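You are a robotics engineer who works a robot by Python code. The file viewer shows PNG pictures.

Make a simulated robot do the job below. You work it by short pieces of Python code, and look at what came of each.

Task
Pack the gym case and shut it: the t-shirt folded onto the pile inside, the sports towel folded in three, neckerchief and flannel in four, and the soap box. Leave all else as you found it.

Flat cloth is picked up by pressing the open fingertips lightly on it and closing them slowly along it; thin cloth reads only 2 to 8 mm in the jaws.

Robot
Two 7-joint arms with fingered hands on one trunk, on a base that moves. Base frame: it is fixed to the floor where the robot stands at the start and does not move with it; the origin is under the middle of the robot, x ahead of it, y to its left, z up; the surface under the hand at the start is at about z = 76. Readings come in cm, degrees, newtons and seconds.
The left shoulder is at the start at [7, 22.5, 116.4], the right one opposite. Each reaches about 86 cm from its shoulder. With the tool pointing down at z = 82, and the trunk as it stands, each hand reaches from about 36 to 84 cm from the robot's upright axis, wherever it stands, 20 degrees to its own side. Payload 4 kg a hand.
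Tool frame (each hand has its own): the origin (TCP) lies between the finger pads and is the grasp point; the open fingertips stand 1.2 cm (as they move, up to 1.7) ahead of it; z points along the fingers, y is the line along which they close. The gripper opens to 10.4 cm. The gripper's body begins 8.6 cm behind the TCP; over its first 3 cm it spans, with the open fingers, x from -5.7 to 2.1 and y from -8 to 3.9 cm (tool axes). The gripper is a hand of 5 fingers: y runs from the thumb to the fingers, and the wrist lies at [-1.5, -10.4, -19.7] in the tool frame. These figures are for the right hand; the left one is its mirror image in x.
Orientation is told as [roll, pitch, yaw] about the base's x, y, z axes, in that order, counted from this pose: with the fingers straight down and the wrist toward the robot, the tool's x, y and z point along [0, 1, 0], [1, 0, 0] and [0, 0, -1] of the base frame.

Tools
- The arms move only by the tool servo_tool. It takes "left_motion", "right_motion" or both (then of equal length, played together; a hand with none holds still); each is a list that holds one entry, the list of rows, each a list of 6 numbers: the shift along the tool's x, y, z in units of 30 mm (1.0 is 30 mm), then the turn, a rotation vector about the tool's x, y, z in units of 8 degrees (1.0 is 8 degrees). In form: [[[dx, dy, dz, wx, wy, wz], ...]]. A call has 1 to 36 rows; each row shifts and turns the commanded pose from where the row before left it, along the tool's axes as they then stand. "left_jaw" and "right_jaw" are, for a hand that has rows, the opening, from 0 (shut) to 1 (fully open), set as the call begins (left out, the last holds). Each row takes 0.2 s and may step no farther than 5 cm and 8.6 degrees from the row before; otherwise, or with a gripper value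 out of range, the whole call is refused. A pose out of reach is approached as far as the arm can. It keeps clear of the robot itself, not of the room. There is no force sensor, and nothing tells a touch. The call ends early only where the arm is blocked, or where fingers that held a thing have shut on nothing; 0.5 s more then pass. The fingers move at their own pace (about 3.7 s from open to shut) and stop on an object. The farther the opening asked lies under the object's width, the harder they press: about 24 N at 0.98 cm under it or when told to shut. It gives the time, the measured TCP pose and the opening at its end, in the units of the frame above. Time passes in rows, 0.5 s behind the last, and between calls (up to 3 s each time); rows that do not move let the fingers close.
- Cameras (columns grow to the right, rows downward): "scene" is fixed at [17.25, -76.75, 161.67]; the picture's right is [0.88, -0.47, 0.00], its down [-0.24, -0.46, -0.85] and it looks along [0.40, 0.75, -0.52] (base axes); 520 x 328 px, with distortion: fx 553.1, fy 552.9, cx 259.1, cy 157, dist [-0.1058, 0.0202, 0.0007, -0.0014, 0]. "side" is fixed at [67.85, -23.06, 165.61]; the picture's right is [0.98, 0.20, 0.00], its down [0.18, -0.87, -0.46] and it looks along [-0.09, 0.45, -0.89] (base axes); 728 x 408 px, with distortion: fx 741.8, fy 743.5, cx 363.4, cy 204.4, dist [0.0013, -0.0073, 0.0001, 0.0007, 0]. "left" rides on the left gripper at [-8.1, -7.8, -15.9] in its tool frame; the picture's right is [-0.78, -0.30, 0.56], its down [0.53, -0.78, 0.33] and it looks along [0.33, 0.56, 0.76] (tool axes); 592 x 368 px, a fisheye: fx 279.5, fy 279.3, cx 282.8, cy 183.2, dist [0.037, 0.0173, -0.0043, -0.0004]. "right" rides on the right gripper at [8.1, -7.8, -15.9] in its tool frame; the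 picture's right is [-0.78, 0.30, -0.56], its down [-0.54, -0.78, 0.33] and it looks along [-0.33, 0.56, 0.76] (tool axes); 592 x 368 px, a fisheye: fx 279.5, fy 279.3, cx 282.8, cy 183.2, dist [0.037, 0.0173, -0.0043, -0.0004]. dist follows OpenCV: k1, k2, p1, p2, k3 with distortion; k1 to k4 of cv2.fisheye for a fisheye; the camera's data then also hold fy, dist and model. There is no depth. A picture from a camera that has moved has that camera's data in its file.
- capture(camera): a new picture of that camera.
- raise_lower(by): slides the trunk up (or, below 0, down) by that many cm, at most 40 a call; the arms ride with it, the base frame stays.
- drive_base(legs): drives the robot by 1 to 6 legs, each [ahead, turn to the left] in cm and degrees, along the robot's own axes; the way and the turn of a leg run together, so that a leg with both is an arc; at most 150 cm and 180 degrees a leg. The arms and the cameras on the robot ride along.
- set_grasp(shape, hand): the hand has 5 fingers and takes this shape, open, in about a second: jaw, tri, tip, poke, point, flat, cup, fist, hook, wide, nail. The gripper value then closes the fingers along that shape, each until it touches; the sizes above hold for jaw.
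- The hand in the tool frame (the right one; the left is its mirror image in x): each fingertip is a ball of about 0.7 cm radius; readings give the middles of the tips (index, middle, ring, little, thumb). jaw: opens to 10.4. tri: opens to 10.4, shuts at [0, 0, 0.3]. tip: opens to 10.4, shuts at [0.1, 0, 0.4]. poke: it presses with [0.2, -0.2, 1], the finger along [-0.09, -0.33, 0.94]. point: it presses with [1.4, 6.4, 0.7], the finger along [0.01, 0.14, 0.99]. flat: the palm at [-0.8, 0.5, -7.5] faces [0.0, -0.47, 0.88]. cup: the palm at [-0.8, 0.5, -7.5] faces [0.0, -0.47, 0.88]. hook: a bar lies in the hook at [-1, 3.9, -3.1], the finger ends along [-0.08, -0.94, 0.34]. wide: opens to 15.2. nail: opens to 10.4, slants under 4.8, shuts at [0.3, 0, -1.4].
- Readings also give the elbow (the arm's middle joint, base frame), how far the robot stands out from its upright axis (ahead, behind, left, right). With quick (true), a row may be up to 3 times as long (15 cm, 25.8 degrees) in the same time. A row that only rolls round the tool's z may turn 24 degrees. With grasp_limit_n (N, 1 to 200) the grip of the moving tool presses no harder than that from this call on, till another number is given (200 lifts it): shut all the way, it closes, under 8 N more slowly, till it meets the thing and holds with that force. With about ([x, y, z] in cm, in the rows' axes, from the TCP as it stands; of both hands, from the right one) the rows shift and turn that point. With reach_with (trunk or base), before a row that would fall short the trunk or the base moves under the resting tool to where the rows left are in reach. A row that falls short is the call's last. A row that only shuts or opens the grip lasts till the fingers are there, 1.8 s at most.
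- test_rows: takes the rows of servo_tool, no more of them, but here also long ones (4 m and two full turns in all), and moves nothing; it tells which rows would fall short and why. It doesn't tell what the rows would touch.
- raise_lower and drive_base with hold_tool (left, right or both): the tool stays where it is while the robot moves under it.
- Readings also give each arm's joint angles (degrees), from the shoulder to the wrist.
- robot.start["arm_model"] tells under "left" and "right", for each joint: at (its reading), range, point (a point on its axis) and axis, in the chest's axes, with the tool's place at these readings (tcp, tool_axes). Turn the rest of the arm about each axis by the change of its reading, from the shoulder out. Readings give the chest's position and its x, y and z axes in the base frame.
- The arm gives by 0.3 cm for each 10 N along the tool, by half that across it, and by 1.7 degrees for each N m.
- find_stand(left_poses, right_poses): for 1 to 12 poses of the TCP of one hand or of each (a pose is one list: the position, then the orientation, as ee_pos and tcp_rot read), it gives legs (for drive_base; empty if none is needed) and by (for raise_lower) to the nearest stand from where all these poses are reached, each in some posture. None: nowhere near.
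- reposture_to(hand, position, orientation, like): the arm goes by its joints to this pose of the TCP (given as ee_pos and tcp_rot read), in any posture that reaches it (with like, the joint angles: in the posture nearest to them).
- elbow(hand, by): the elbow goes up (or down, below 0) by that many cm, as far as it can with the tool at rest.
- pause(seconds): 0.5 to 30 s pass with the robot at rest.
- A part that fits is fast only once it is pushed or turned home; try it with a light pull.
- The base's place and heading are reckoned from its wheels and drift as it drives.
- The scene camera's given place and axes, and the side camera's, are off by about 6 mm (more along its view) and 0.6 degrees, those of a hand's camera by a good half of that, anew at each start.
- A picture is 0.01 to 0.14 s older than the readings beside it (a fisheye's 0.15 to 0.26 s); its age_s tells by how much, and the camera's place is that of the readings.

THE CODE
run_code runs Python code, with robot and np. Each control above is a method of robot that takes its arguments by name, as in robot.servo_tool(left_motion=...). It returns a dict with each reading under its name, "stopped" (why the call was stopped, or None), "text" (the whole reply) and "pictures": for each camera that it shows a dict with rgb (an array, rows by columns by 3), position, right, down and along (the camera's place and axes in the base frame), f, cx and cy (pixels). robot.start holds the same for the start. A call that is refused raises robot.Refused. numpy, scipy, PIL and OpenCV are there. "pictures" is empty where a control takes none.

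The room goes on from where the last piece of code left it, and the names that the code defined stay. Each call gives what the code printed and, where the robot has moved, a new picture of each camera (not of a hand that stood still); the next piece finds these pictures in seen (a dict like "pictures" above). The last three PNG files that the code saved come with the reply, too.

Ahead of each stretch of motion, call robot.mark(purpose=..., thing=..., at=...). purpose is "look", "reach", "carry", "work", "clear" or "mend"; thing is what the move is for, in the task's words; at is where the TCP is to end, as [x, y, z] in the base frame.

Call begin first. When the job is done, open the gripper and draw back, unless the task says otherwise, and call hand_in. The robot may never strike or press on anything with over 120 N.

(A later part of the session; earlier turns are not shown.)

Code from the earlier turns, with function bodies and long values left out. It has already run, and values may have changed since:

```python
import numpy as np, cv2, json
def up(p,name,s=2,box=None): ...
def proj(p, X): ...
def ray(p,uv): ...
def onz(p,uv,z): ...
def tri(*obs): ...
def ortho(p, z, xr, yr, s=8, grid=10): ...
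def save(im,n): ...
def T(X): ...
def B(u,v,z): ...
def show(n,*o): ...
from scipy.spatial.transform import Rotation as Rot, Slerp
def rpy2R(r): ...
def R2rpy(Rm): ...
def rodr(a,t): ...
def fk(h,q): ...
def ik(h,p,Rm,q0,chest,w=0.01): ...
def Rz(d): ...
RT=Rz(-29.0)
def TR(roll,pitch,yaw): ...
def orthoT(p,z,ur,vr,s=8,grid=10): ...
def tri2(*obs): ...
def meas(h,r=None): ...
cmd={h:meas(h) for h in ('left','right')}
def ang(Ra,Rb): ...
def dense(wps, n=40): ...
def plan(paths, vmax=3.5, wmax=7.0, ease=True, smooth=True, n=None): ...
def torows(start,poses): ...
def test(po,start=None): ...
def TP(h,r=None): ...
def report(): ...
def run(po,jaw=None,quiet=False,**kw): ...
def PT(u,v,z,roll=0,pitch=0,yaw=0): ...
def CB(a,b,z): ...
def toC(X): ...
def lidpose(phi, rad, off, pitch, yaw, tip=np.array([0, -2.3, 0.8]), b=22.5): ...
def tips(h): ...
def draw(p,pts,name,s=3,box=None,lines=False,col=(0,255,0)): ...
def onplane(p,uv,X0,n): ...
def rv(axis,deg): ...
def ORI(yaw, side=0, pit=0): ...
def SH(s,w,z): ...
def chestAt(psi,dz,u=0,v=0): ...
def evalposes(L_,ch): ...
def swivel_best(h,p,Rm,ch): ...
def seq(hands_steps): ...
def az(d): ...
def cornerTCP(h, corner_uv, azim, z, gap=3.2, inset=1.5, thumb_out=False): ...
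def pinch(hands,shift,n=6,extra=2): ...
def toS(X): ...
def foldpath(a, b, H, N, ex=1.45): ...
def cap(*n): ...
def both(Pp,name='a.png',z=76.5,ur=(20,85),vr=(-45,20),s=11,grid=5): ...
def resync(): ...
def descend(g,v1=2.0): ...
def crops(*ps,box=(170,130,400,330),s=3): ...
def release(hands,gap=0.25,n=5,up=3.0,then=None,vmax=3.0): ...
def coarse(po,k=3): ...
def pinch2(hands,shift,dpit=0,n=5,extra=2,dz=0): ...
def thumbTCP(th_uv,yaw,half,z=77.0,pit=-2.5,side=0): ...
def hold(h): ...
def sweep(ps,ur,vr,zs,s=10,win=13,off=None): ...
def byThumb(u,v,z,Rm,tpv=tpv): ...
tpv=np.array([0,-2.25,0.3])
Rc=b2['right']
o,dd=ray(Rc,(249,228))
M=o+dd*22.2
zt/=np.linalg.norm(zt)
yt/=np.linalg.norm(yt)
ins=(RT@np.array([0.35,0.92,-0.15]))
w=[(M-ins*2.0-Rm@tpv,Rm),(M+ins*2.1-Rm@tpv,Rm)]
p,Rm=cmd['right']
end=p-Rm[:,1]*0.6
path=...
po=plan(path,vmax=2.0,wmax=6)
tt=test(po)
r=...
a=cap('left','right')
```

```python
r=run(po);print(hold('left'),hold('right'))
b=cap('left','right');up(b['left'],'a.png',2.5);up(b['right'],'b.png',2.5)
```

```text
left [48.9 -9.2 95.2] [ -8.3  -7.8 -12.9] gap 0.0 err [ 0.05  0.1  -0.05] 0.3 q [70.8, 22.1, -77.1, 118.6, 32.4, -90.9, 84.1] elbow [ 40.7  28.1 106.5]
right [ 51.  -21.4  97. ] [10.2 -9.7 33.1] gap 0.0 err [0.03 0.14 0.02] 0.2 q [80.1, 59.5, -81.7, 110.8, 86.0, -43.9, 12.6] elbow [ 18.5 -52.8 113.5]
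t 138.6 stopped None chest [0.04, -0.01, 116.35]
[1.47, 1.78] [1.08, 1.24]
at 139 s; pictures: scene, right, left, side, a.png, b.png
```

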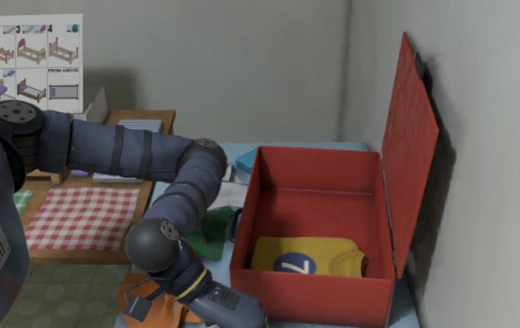

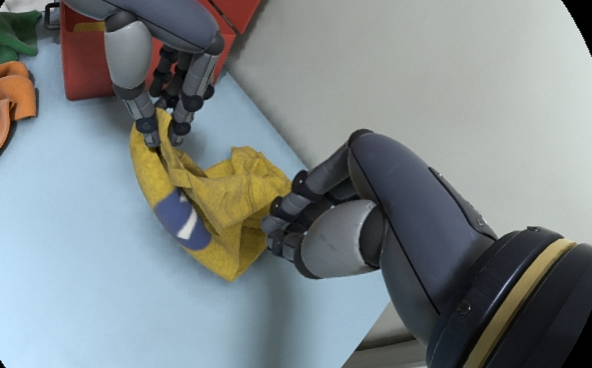

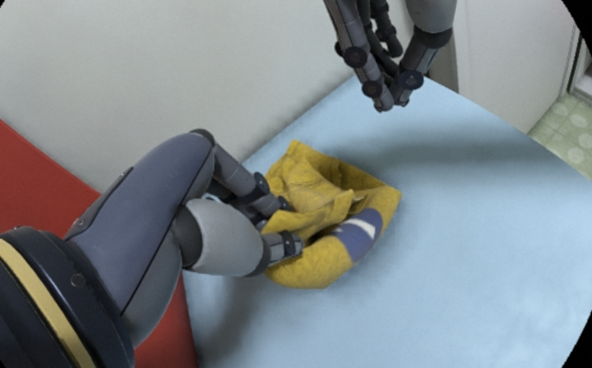

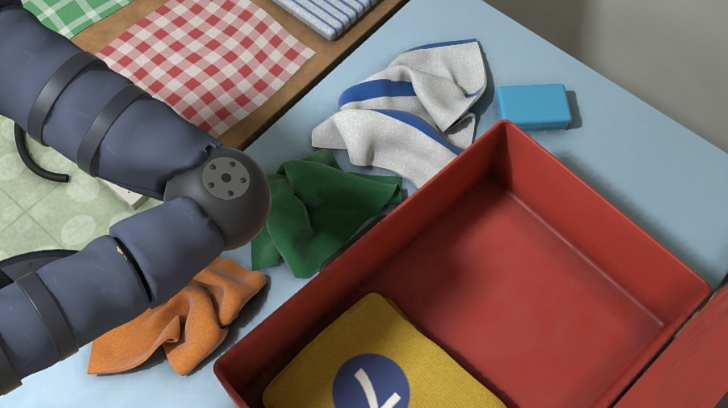

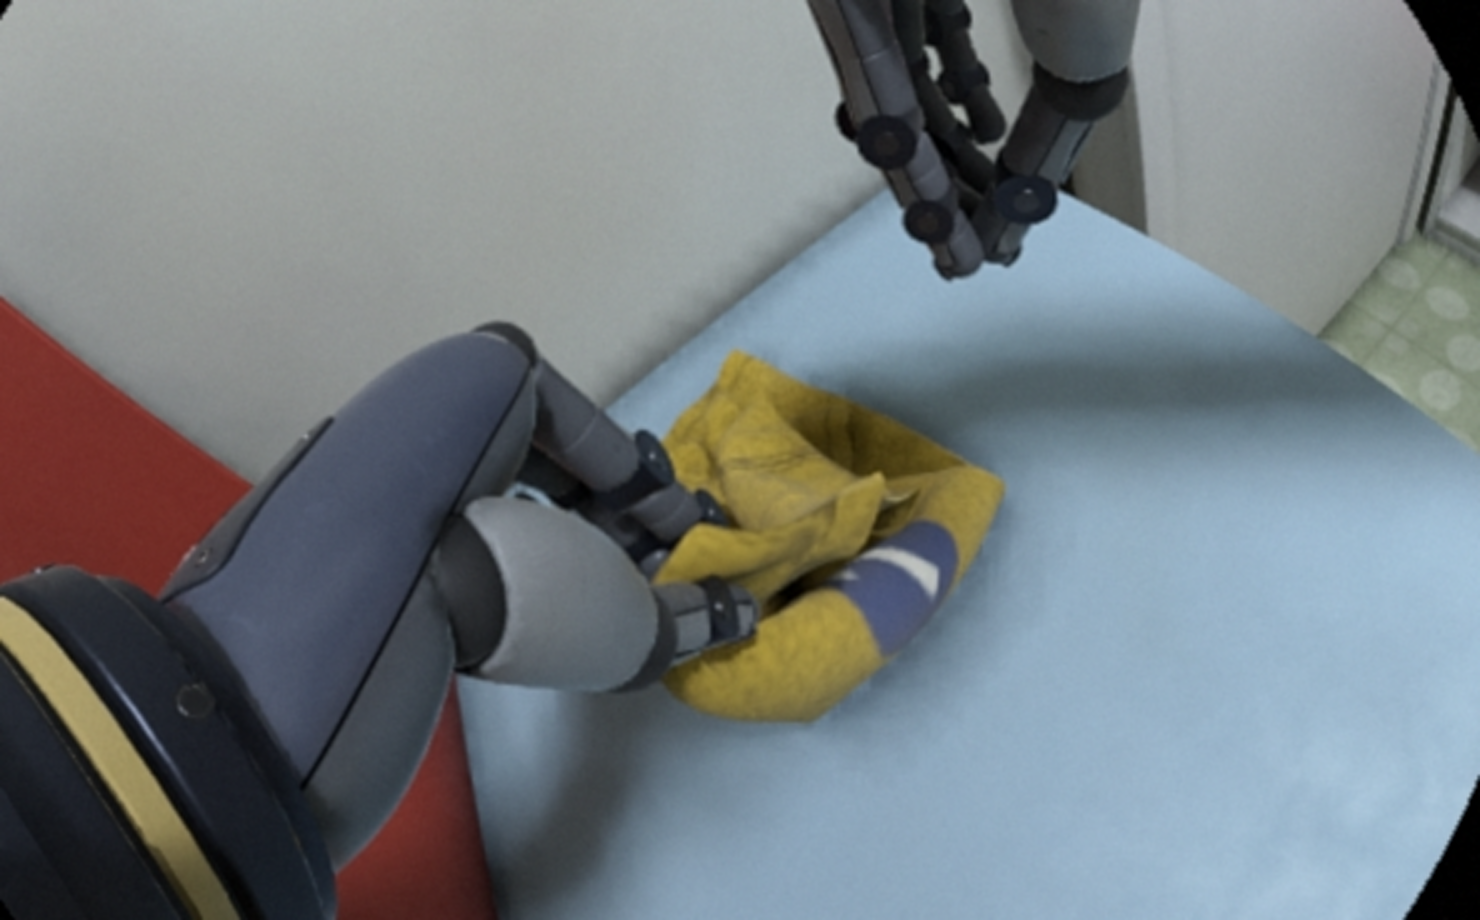

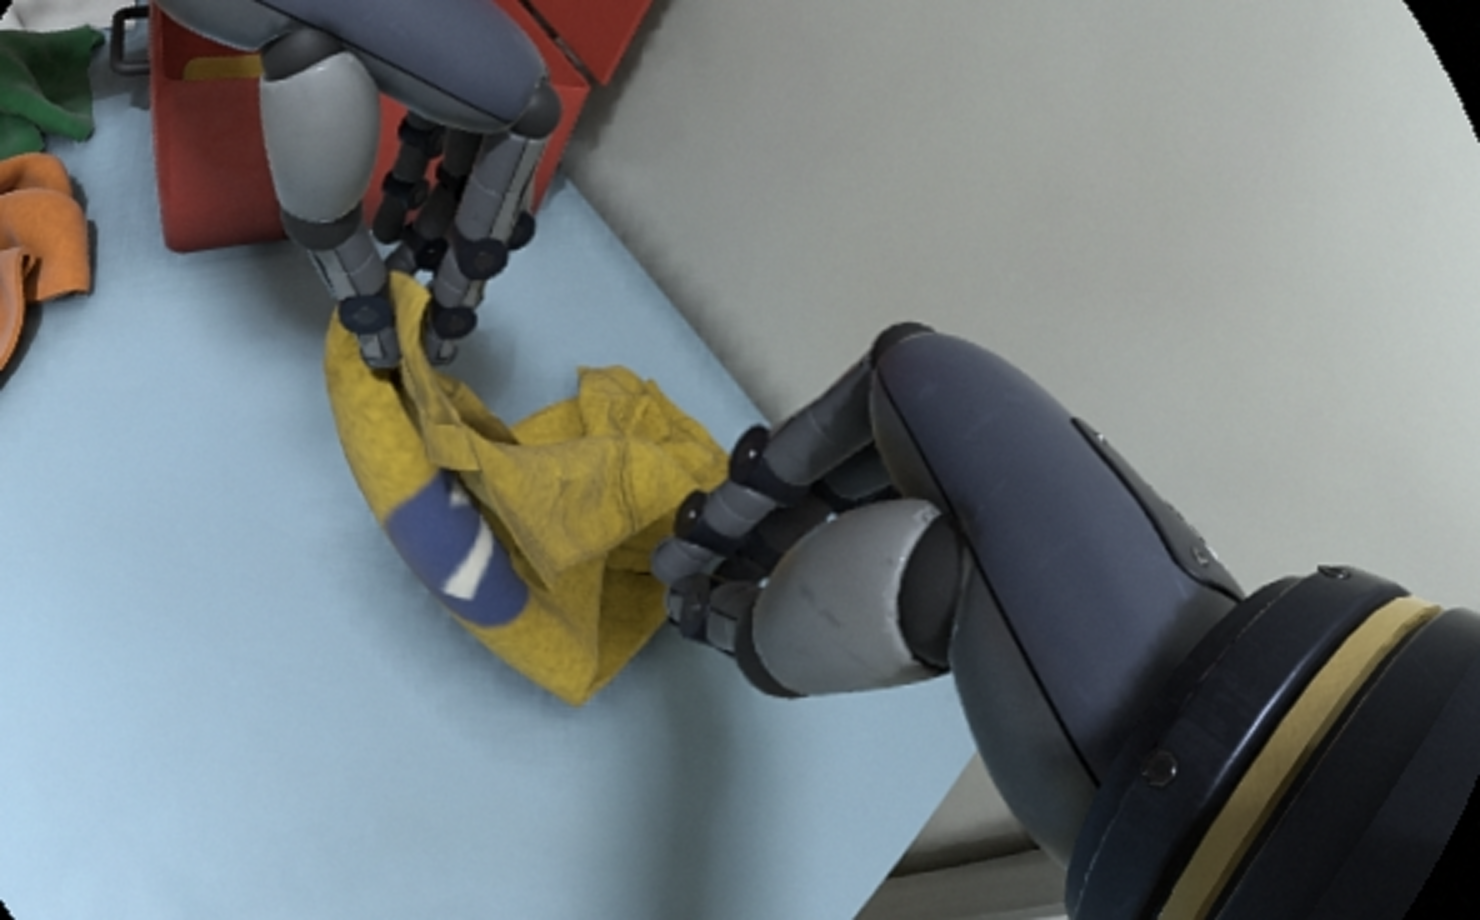

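```python
Lb,Rb=b['left'],b['right']
up(Lb,'a.png',8,(255,130,415,300));up(Rb,'b.png',8,(130,130,300,290))
def epi(pa,uv,pb,name,s,box,zs):
    return [(z,proj(pb,onz(pa,uv,z)).round(1).tolist(),T(onz(pa,uv,z)).tolist()) for z in zs]
for uv in [(220,236),(225,227),(243,222)]:
    print(uv);[print('  ',x) for x in epi(Rb,uv,Lb,None,0,0,(80,82,84,86))]
```

```text
(220, 236)
   (80, [359.1, 209.0], [55.7, -15.7, 80.0])
   (82, [362.5, 204.8], [54.7, -16.1, 82.0])
   (84, [366.5, 200.1], [53.6, -16.6, 84.0])
   (86, [370.9, 194.7], [52.6, -17.0, 86.0])
(225, 227)
   (80, [348.4, 205.7], [57.1, -15.0, 80.0])
   (82, [351.8, 201.7], [56.0, -15.4, 82.0])
   (84, [355.6, 197.1], [54.9, -15.9, 84.0])
   (86, [360.1, 191.7], [53.8, -16.4, 86.0])
(243, 222)
   (80, [340.1, 189.8], [59.9, -15.5, 80.0])
   (82, [343.3, 185.9], [58.6, -16.0, 82.0])
   (84, [347.0, 181.5], [57.3, -16.4, 84.0])
   (86, [351.2, 176.4], [56.0, -16.9, 86.0])
at 139 s; pictures: a.png, b.png
```

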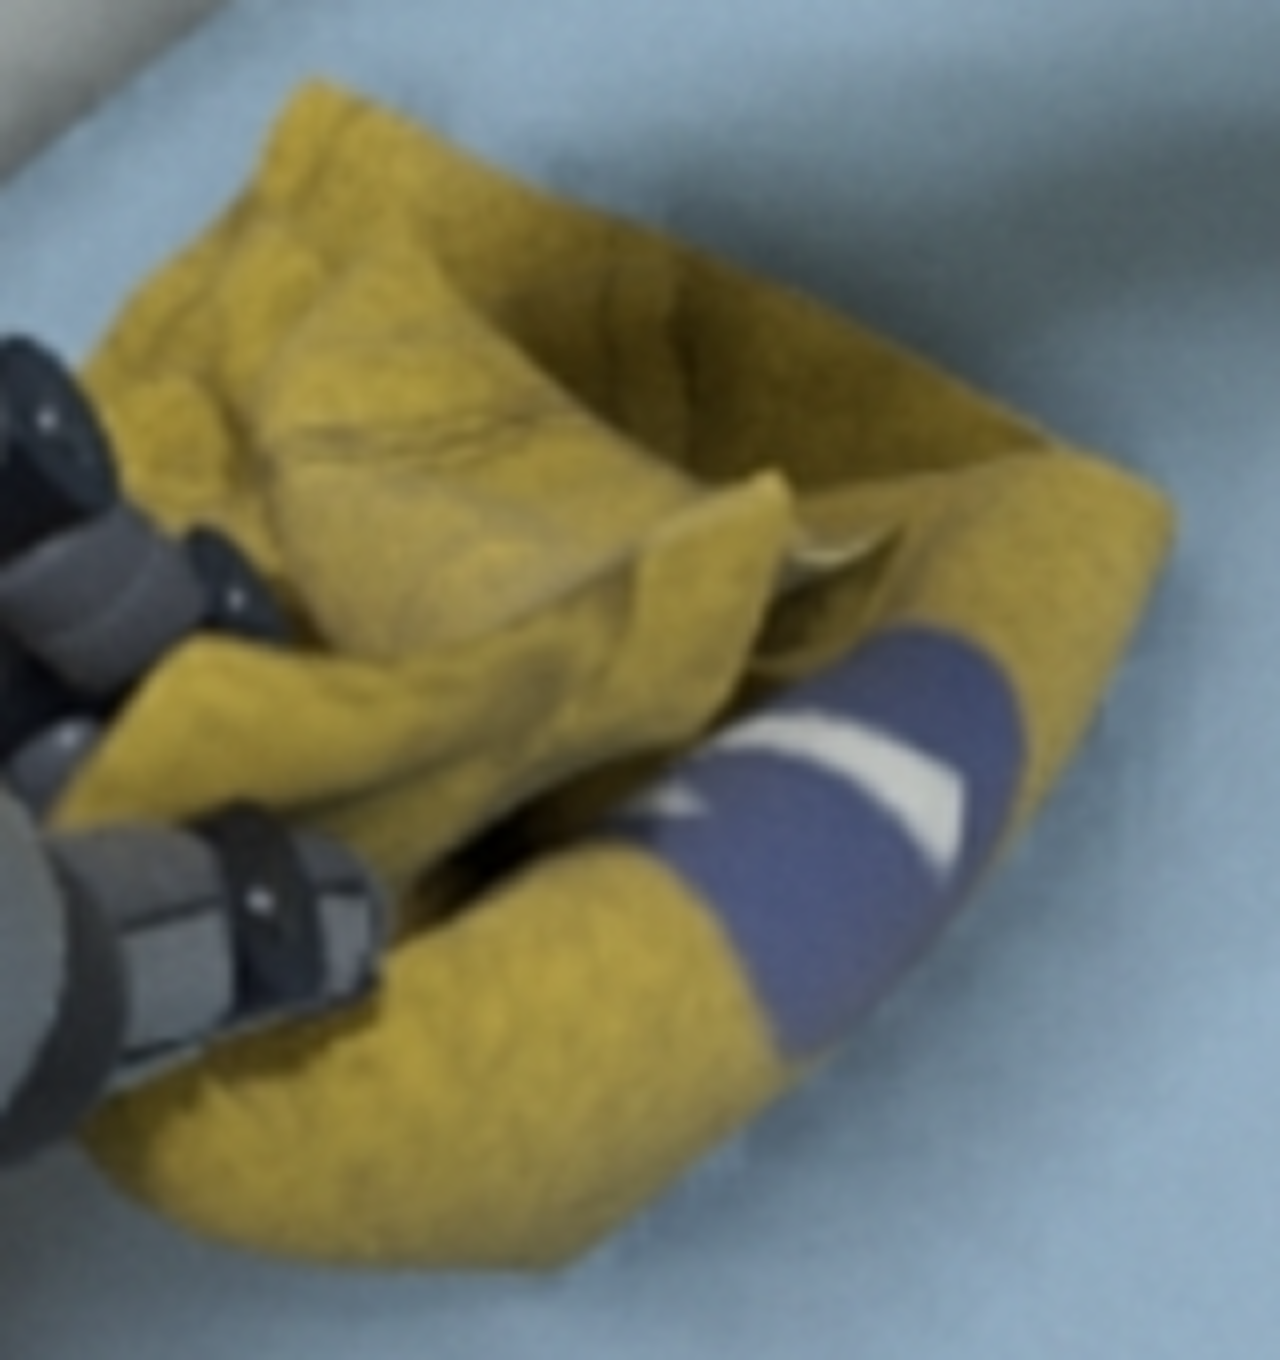

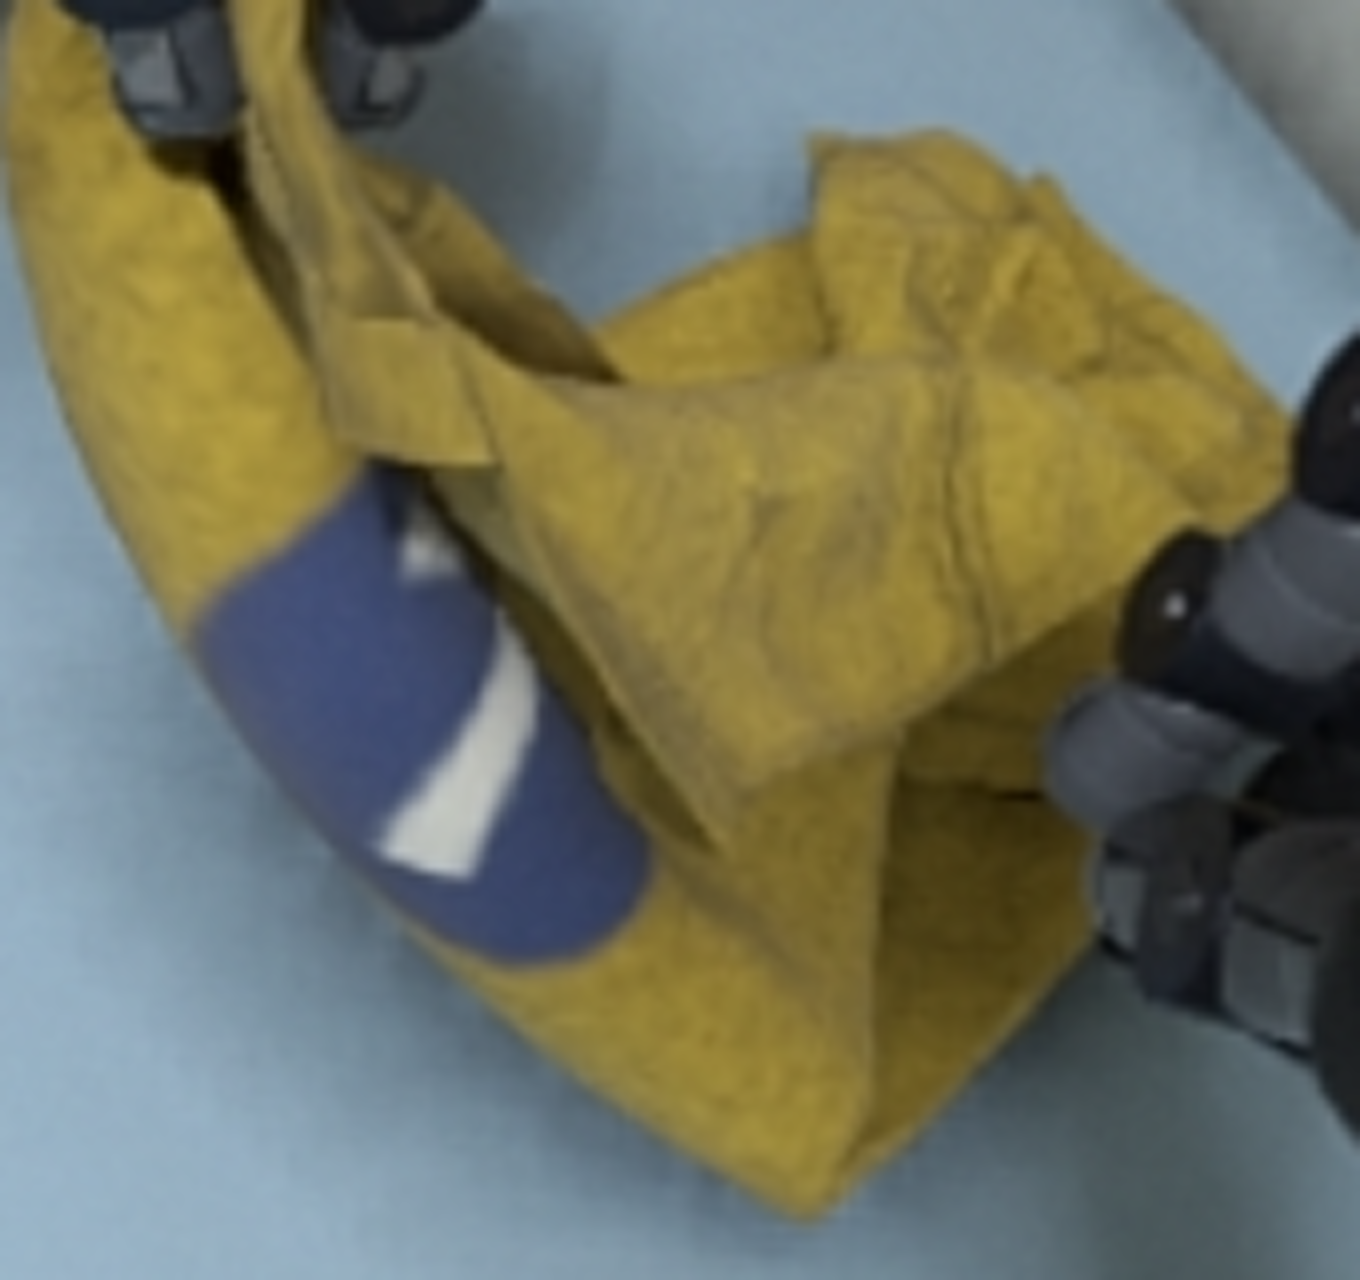

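```python
Rm=RT@np.array([np.cross(yt,zt),yt,zt]).T
M=B(55.3,-15.3,82.7)
pre=(M-ins*3.0-Rm@tpv,Rm)
po=plan({'right':[(pre[0]+B(-0.5,-4,5),Rot.from_matrix([Rm,Rm,cmd['right'][1]]).mean().as_matrix()),pre]},vmax=2.5,wmax=7)
tt=test(po);print(len(po['right']),tt)
if 'fall short' not in tt:
    r=run(po,{'right':0.29})
    a=cap('left','right')
    save(np.hstack([draw(a['left'],[M,M+ins*3],None,5,(280,130,440,290)),draw(a['right'],[M,M+ins*3],None,5,(180,150,340,310))]),'a.png')
```

```text
10 every row is in reach
right fingertips at the last pose, as now bent (base frame): [[40.4, -42.7, 85.2], [40.7, -43.8, 83.9], [40.8, -45.2, 83.0], [40.3, -47.1, 82.5], [39.9, -43.0, 84.3]]
left [48.9 -9.2 95.2] [ -8.3  -7.7 -12.8] gap 0.0 err [ 0.05  0.12 -0.06] 0.3 q [70.8, 22.1, -77.1, 118.6, 32.5, -91.0, 84.1] elbow [ 40.7  28.1 106.5]
right [ 55.9 -18.4  84.6] [ 64.1 -37.7  -5.4] gap 3.12 err [ 0.01  0.11 -0.04] 0.3 q [14.2, 28.2, -23.5, 81.6, 138.4, -33.6, -61.3] elbow [ 11.  -39.2  88.2]
t 141.5 stopped None chest [0.04, 0.0, 116.34]
at 142 s; pictures: scene, right, side, a.png
```

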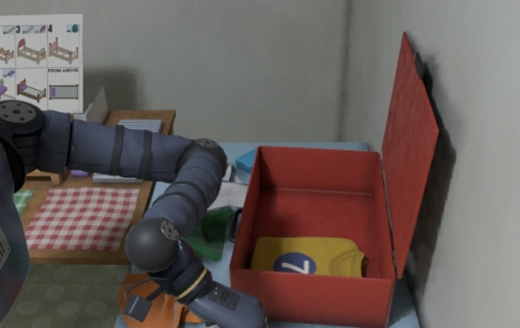

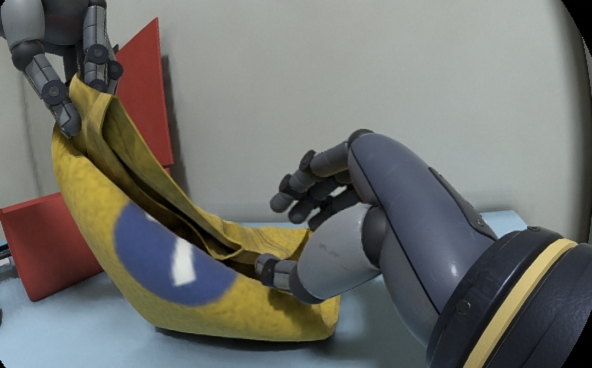

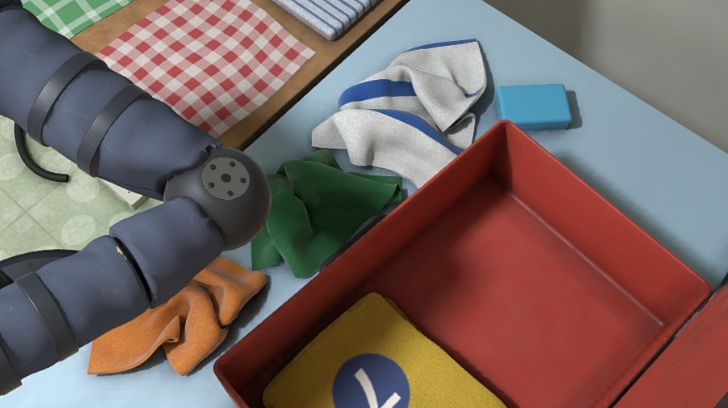

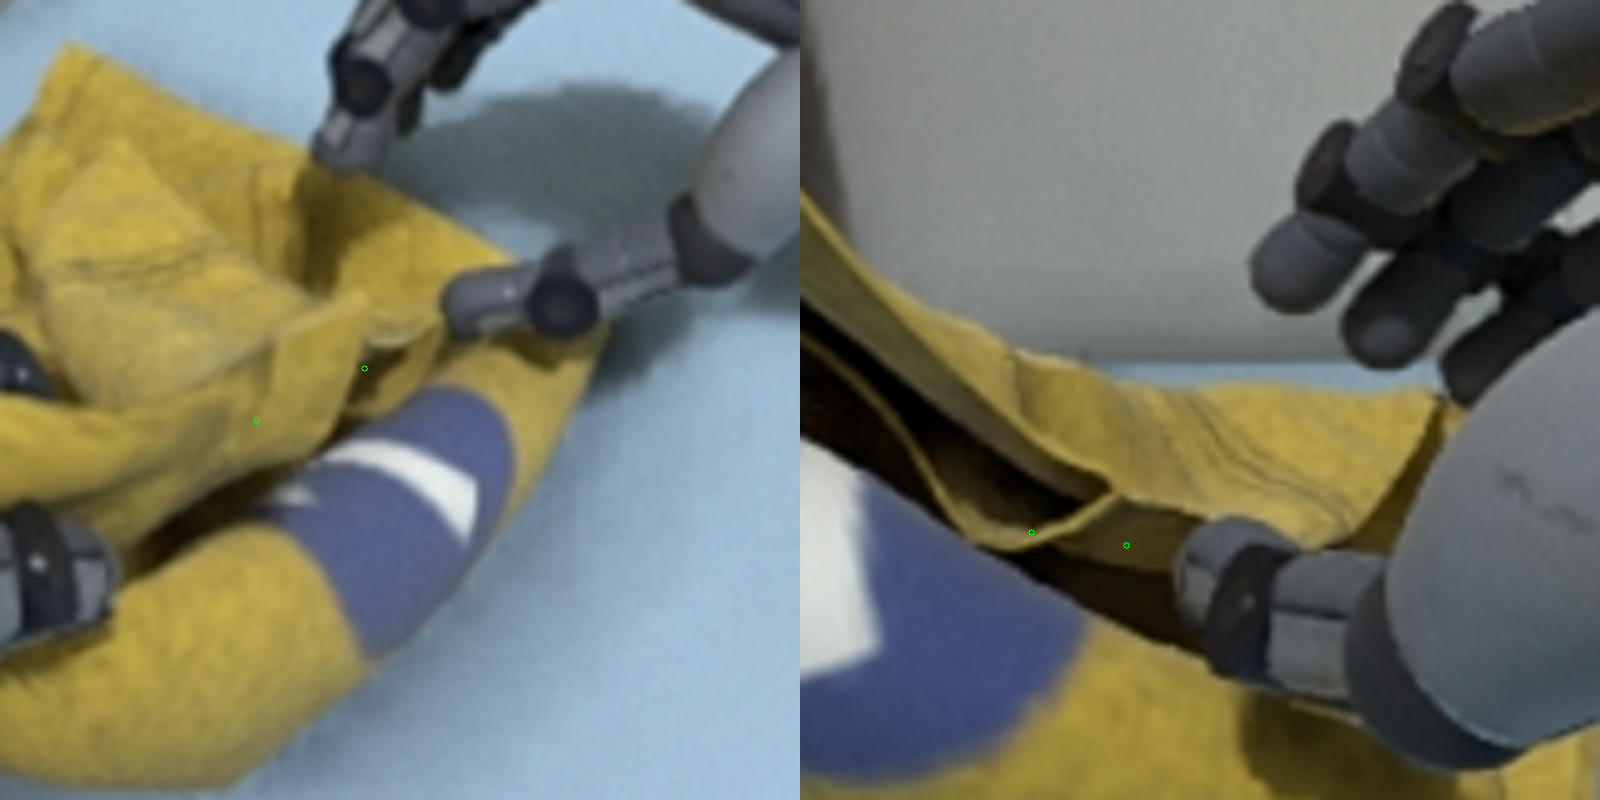

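```python
M=B(55.7,-15.3,82.3)
po=plan({'right':[(M-Rm@tpv,Rm),(M+ins*3.0-Rm@tpv,Rm)]},vmax=1.2)
r=run(po,quiet=True)
a=cap('left','right')
p,Rm=cmd['right'];end=p-Rm[:,1]*0.6
r=run({'right':[(p+(end-p)*min(1,(i+1)/8),Rm) for i in range(12)]},{'right':0.0},grasp_limit_n=5);print(hold('right'),r['right_fingertips'])
b=cap('left','right')
save(np.vstack([np.hstack([crops(x['left'],box=(280,130,440,270),s=4),crops(x['right'],box=(200,160,360,300),s=4)]) for x in (a,b)]),'a.png')
```

```text
left [48.8 -9.2 95.2] [ -8.2  -7.7 -12.8] gap 0.0 err [ 0.05  0.1  -0.07] 0.3 q [70.8, 22.1, -77.1, 118.6, 32.5, -91.0, 84.1] elbow [ 40.7  28.1 106.5]
right [ 57.9 -12.8  83. ] [ 64.  -37.7  -5.3] gap 0.0 err [-0.03  0.08 -0.01] 0.4 q [17.0, 20.8, -26.6, 77.1, 135.4, -30.9, -64.0] elbow [ 13.3 -35.4  87. ]
t 147.9 stopped None chest [0.02, -0.03, 116.32]
[1.37, 1.17] [[0.56, 0.43, 0.47], [-1.13, -0.12, 0.4], [-2.82, 0.04, 0.17], [-4.36, 0.09, -1.27], [-0.14, -0.73, 0.28]]
at 148 s; pictures: scene, right, side, a.png
```

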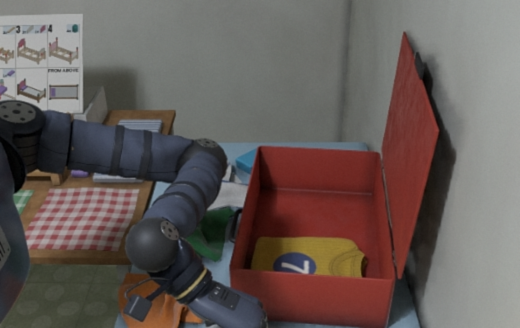

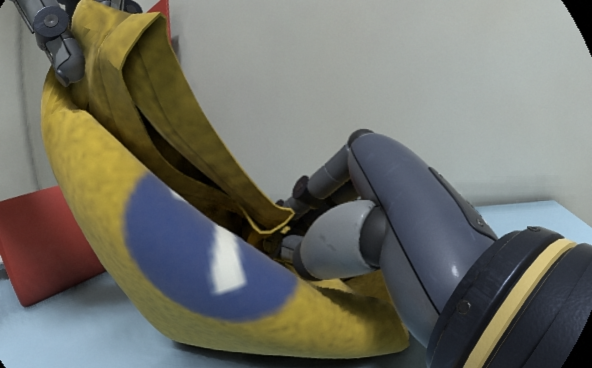

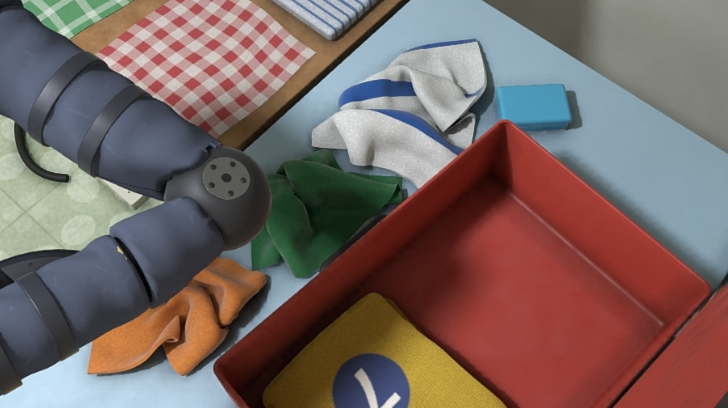

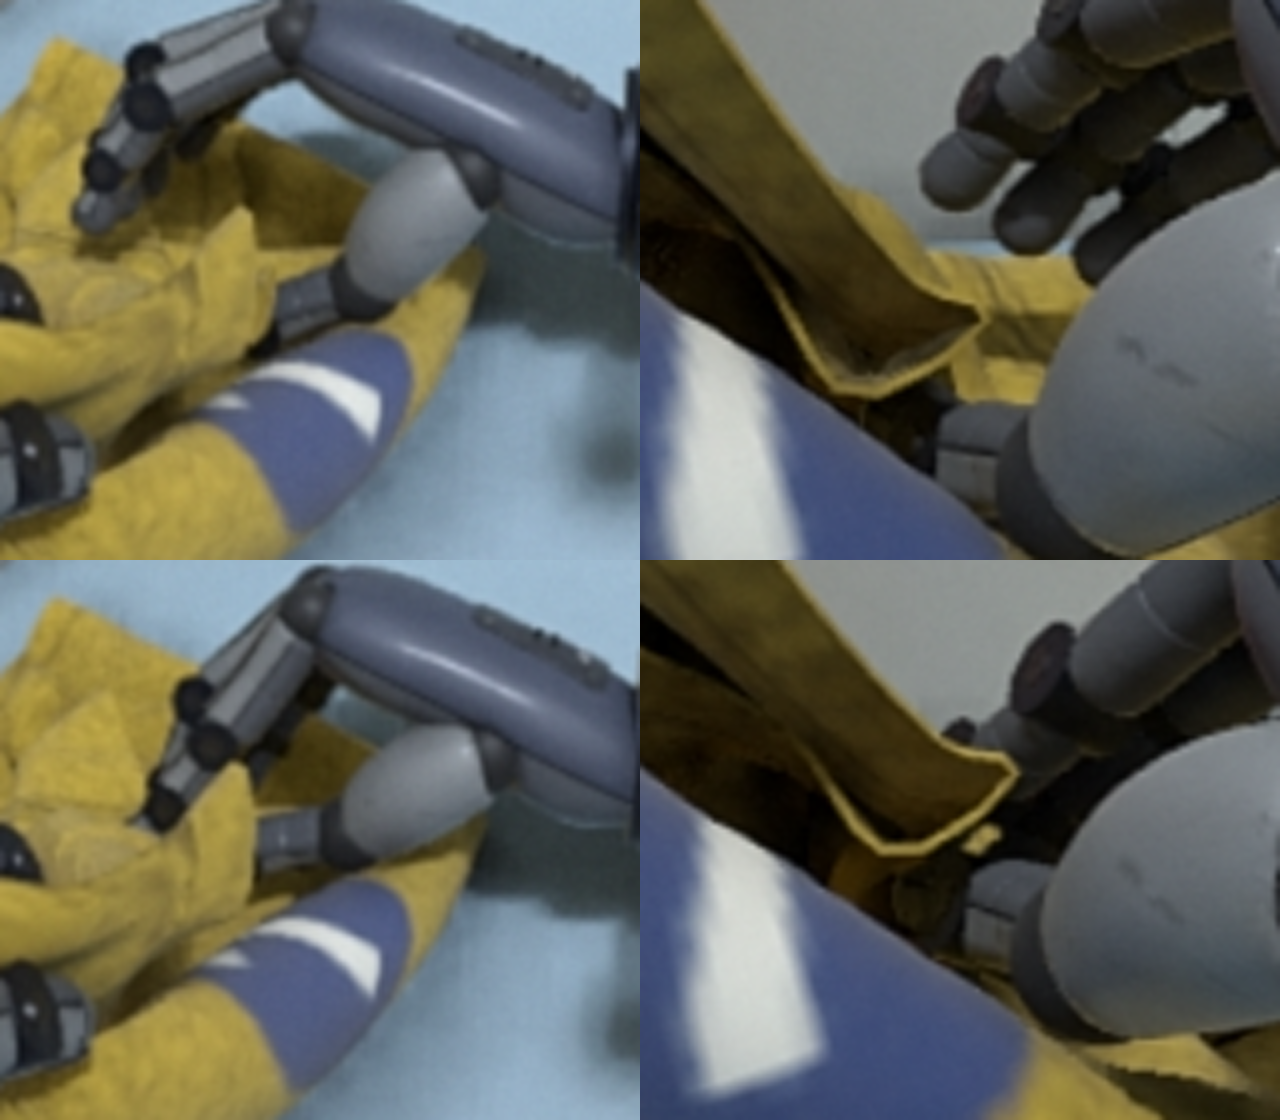

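```python
Rm=cmd['right'][1];Rf=ORI(38,12,-12)
sl=Slerp([0,1],Rot.from_matrix([Rm,Rf]))
path={'right':[(B(56.5,-15.2,86),sl(0.12).as_matrix()),(B(54,-18.5,91),sl(0.4).as_matrix())]}
r=run(plan(path,vmax=1.4,wmax=4));print(hold('left'),hold('right'))
b=cap('left','right');up(b['left'],'a.png',2.5);up(b['right'],'b.png',2.5)
```

```text
left [48.8 -9.2 95.2] [ -8.2  -7.7 -12.8] gap 0.0 err [ 0.04  0.09 -0.06] 0.3 q [70.8, 22.1, -77.1, 118.6, 32.4, -90.9, 84.1] elbow [ 40.7  28.1 106.5]
right [ 54.  -18.5  91. ] [ 39.4 -31.8  15.1] gap 0.0 err [-0.    0.04  0.  ] 0.4 q [38.0, 53.5, -54.1, 100.7, 120.7, -17.2, -28.7] elbow [ 14.3 -50.4 100.6]
t 150.1 stopped None chest [-0.0, -0.02, 116.36]
[1.47, 1.78] [1.37, 1.12]
at 150 s; pictures: scene, right, side, a.png, b.png
```

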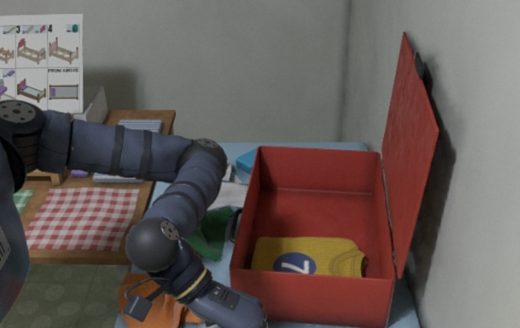

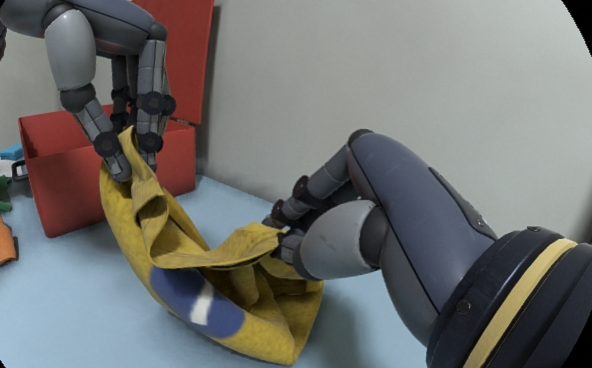

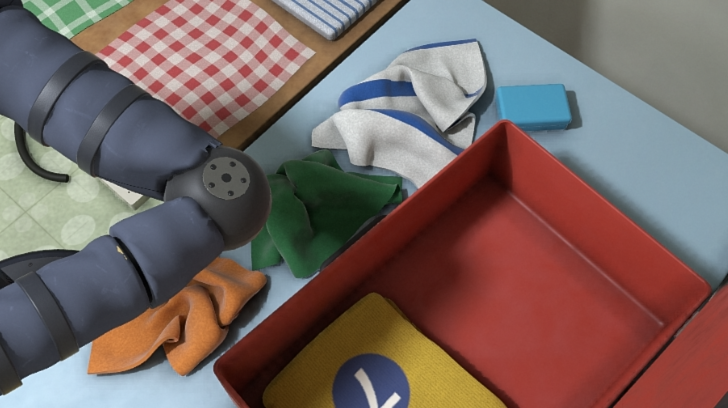

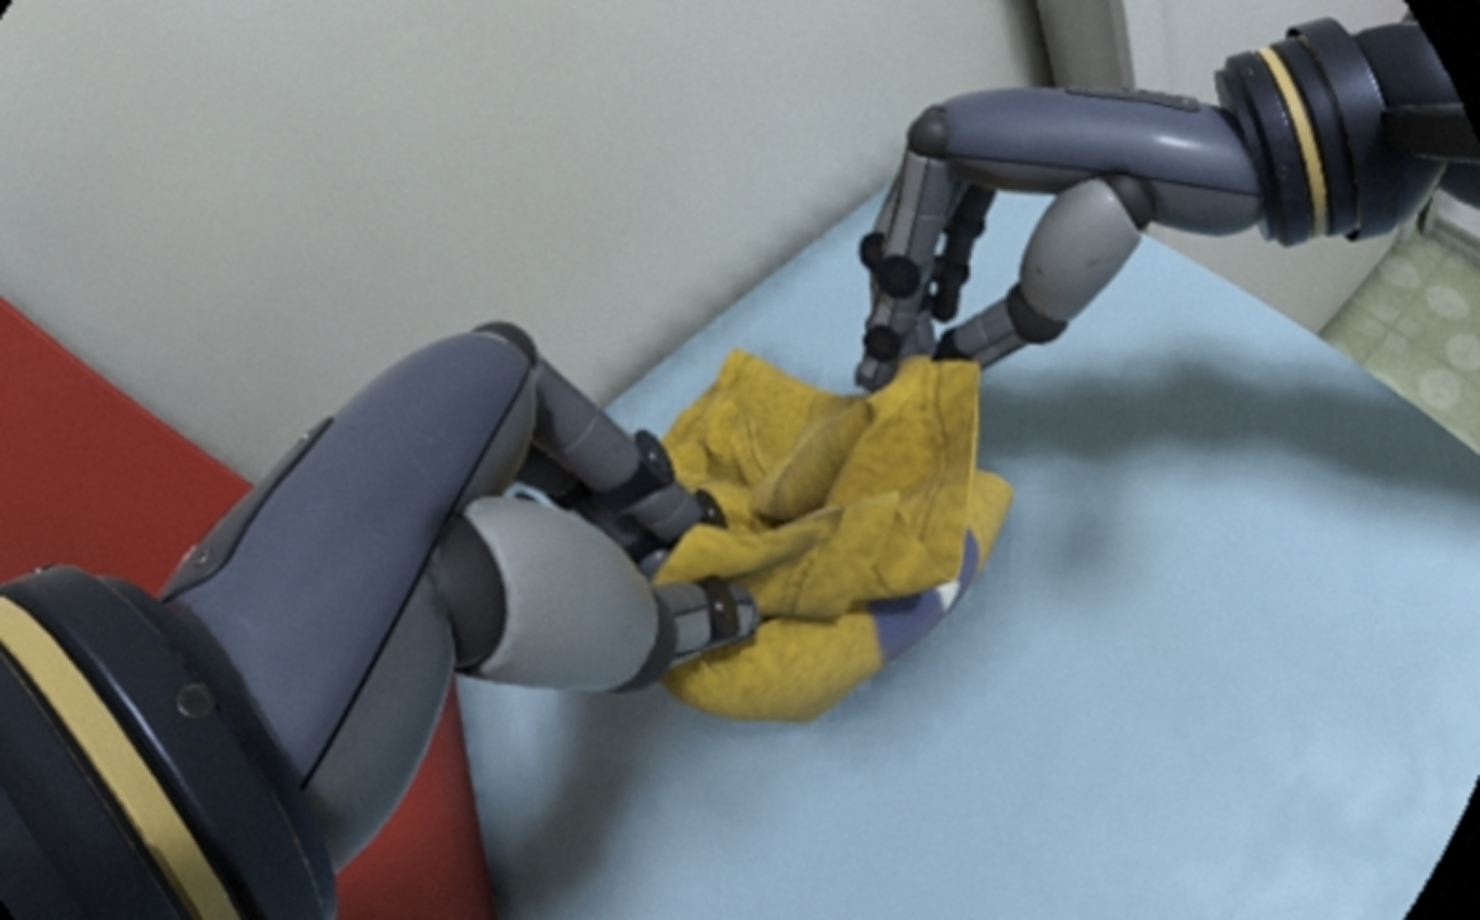

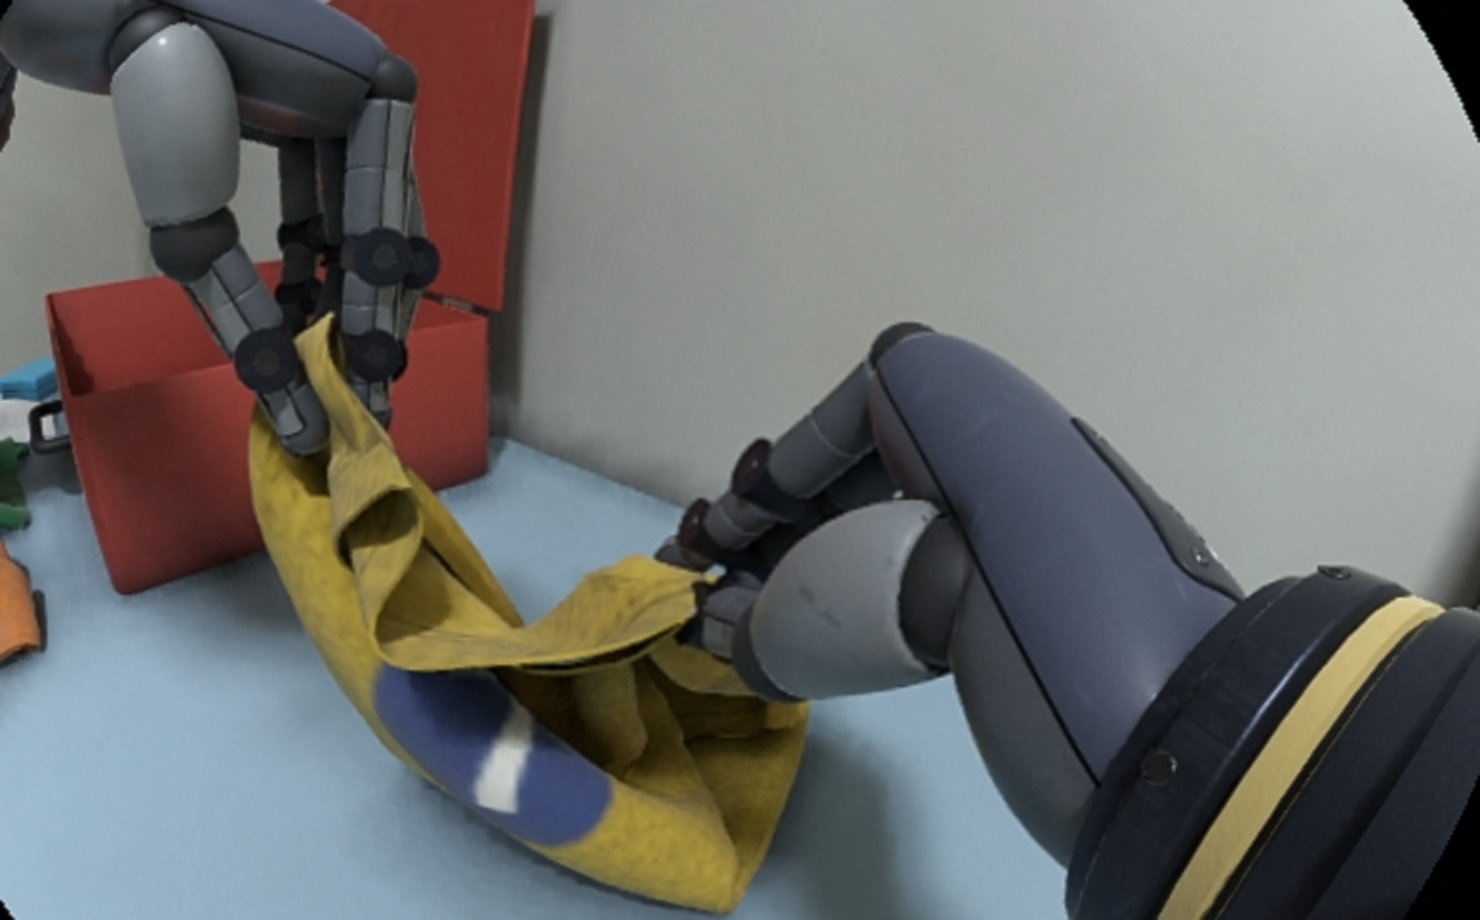

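```python
path={'right':[(B(51.5,-21.5,94.5),sl(0.75).as_matrix()),(B(50.5,-23.2,96),Rf)]}
r=run(plan(path,vmax=1.4,wmax=5));print(hold('left'),hold('right'))
b=cap('left','right');up(b['left'],'a.png',2.5);up(b['right'],'b.png',2.5)
```

```text
left [48.8 -9.2 95.2] [ -8.3  -7.7 -12.9] gap 0.0 err [ 0.05  0.07 -0.06] 0.3 q [70.7, 22.2, -77.2, 118.6, 32.4, -90.9, 84.1] elbow [ 40.7  28.1 106.5]
right [ 50.5 -23.1  96. ] [ 12.2 -12.   35.4] gap 0.0 err [-0.04  0.07  0.01] 0.3 q [71.8, 62.3, -74.4, 109.1, 93.2, -42.8, 0.7] elbow [ 16.6 -53.5 111.6]
t 152.7 stopped None chest [0.01, -0.04, 116.4]
[1.47, 1.78] [1.51, 1.12]
at 153 s; pictures: scene, right, side, a.png, b.png
```

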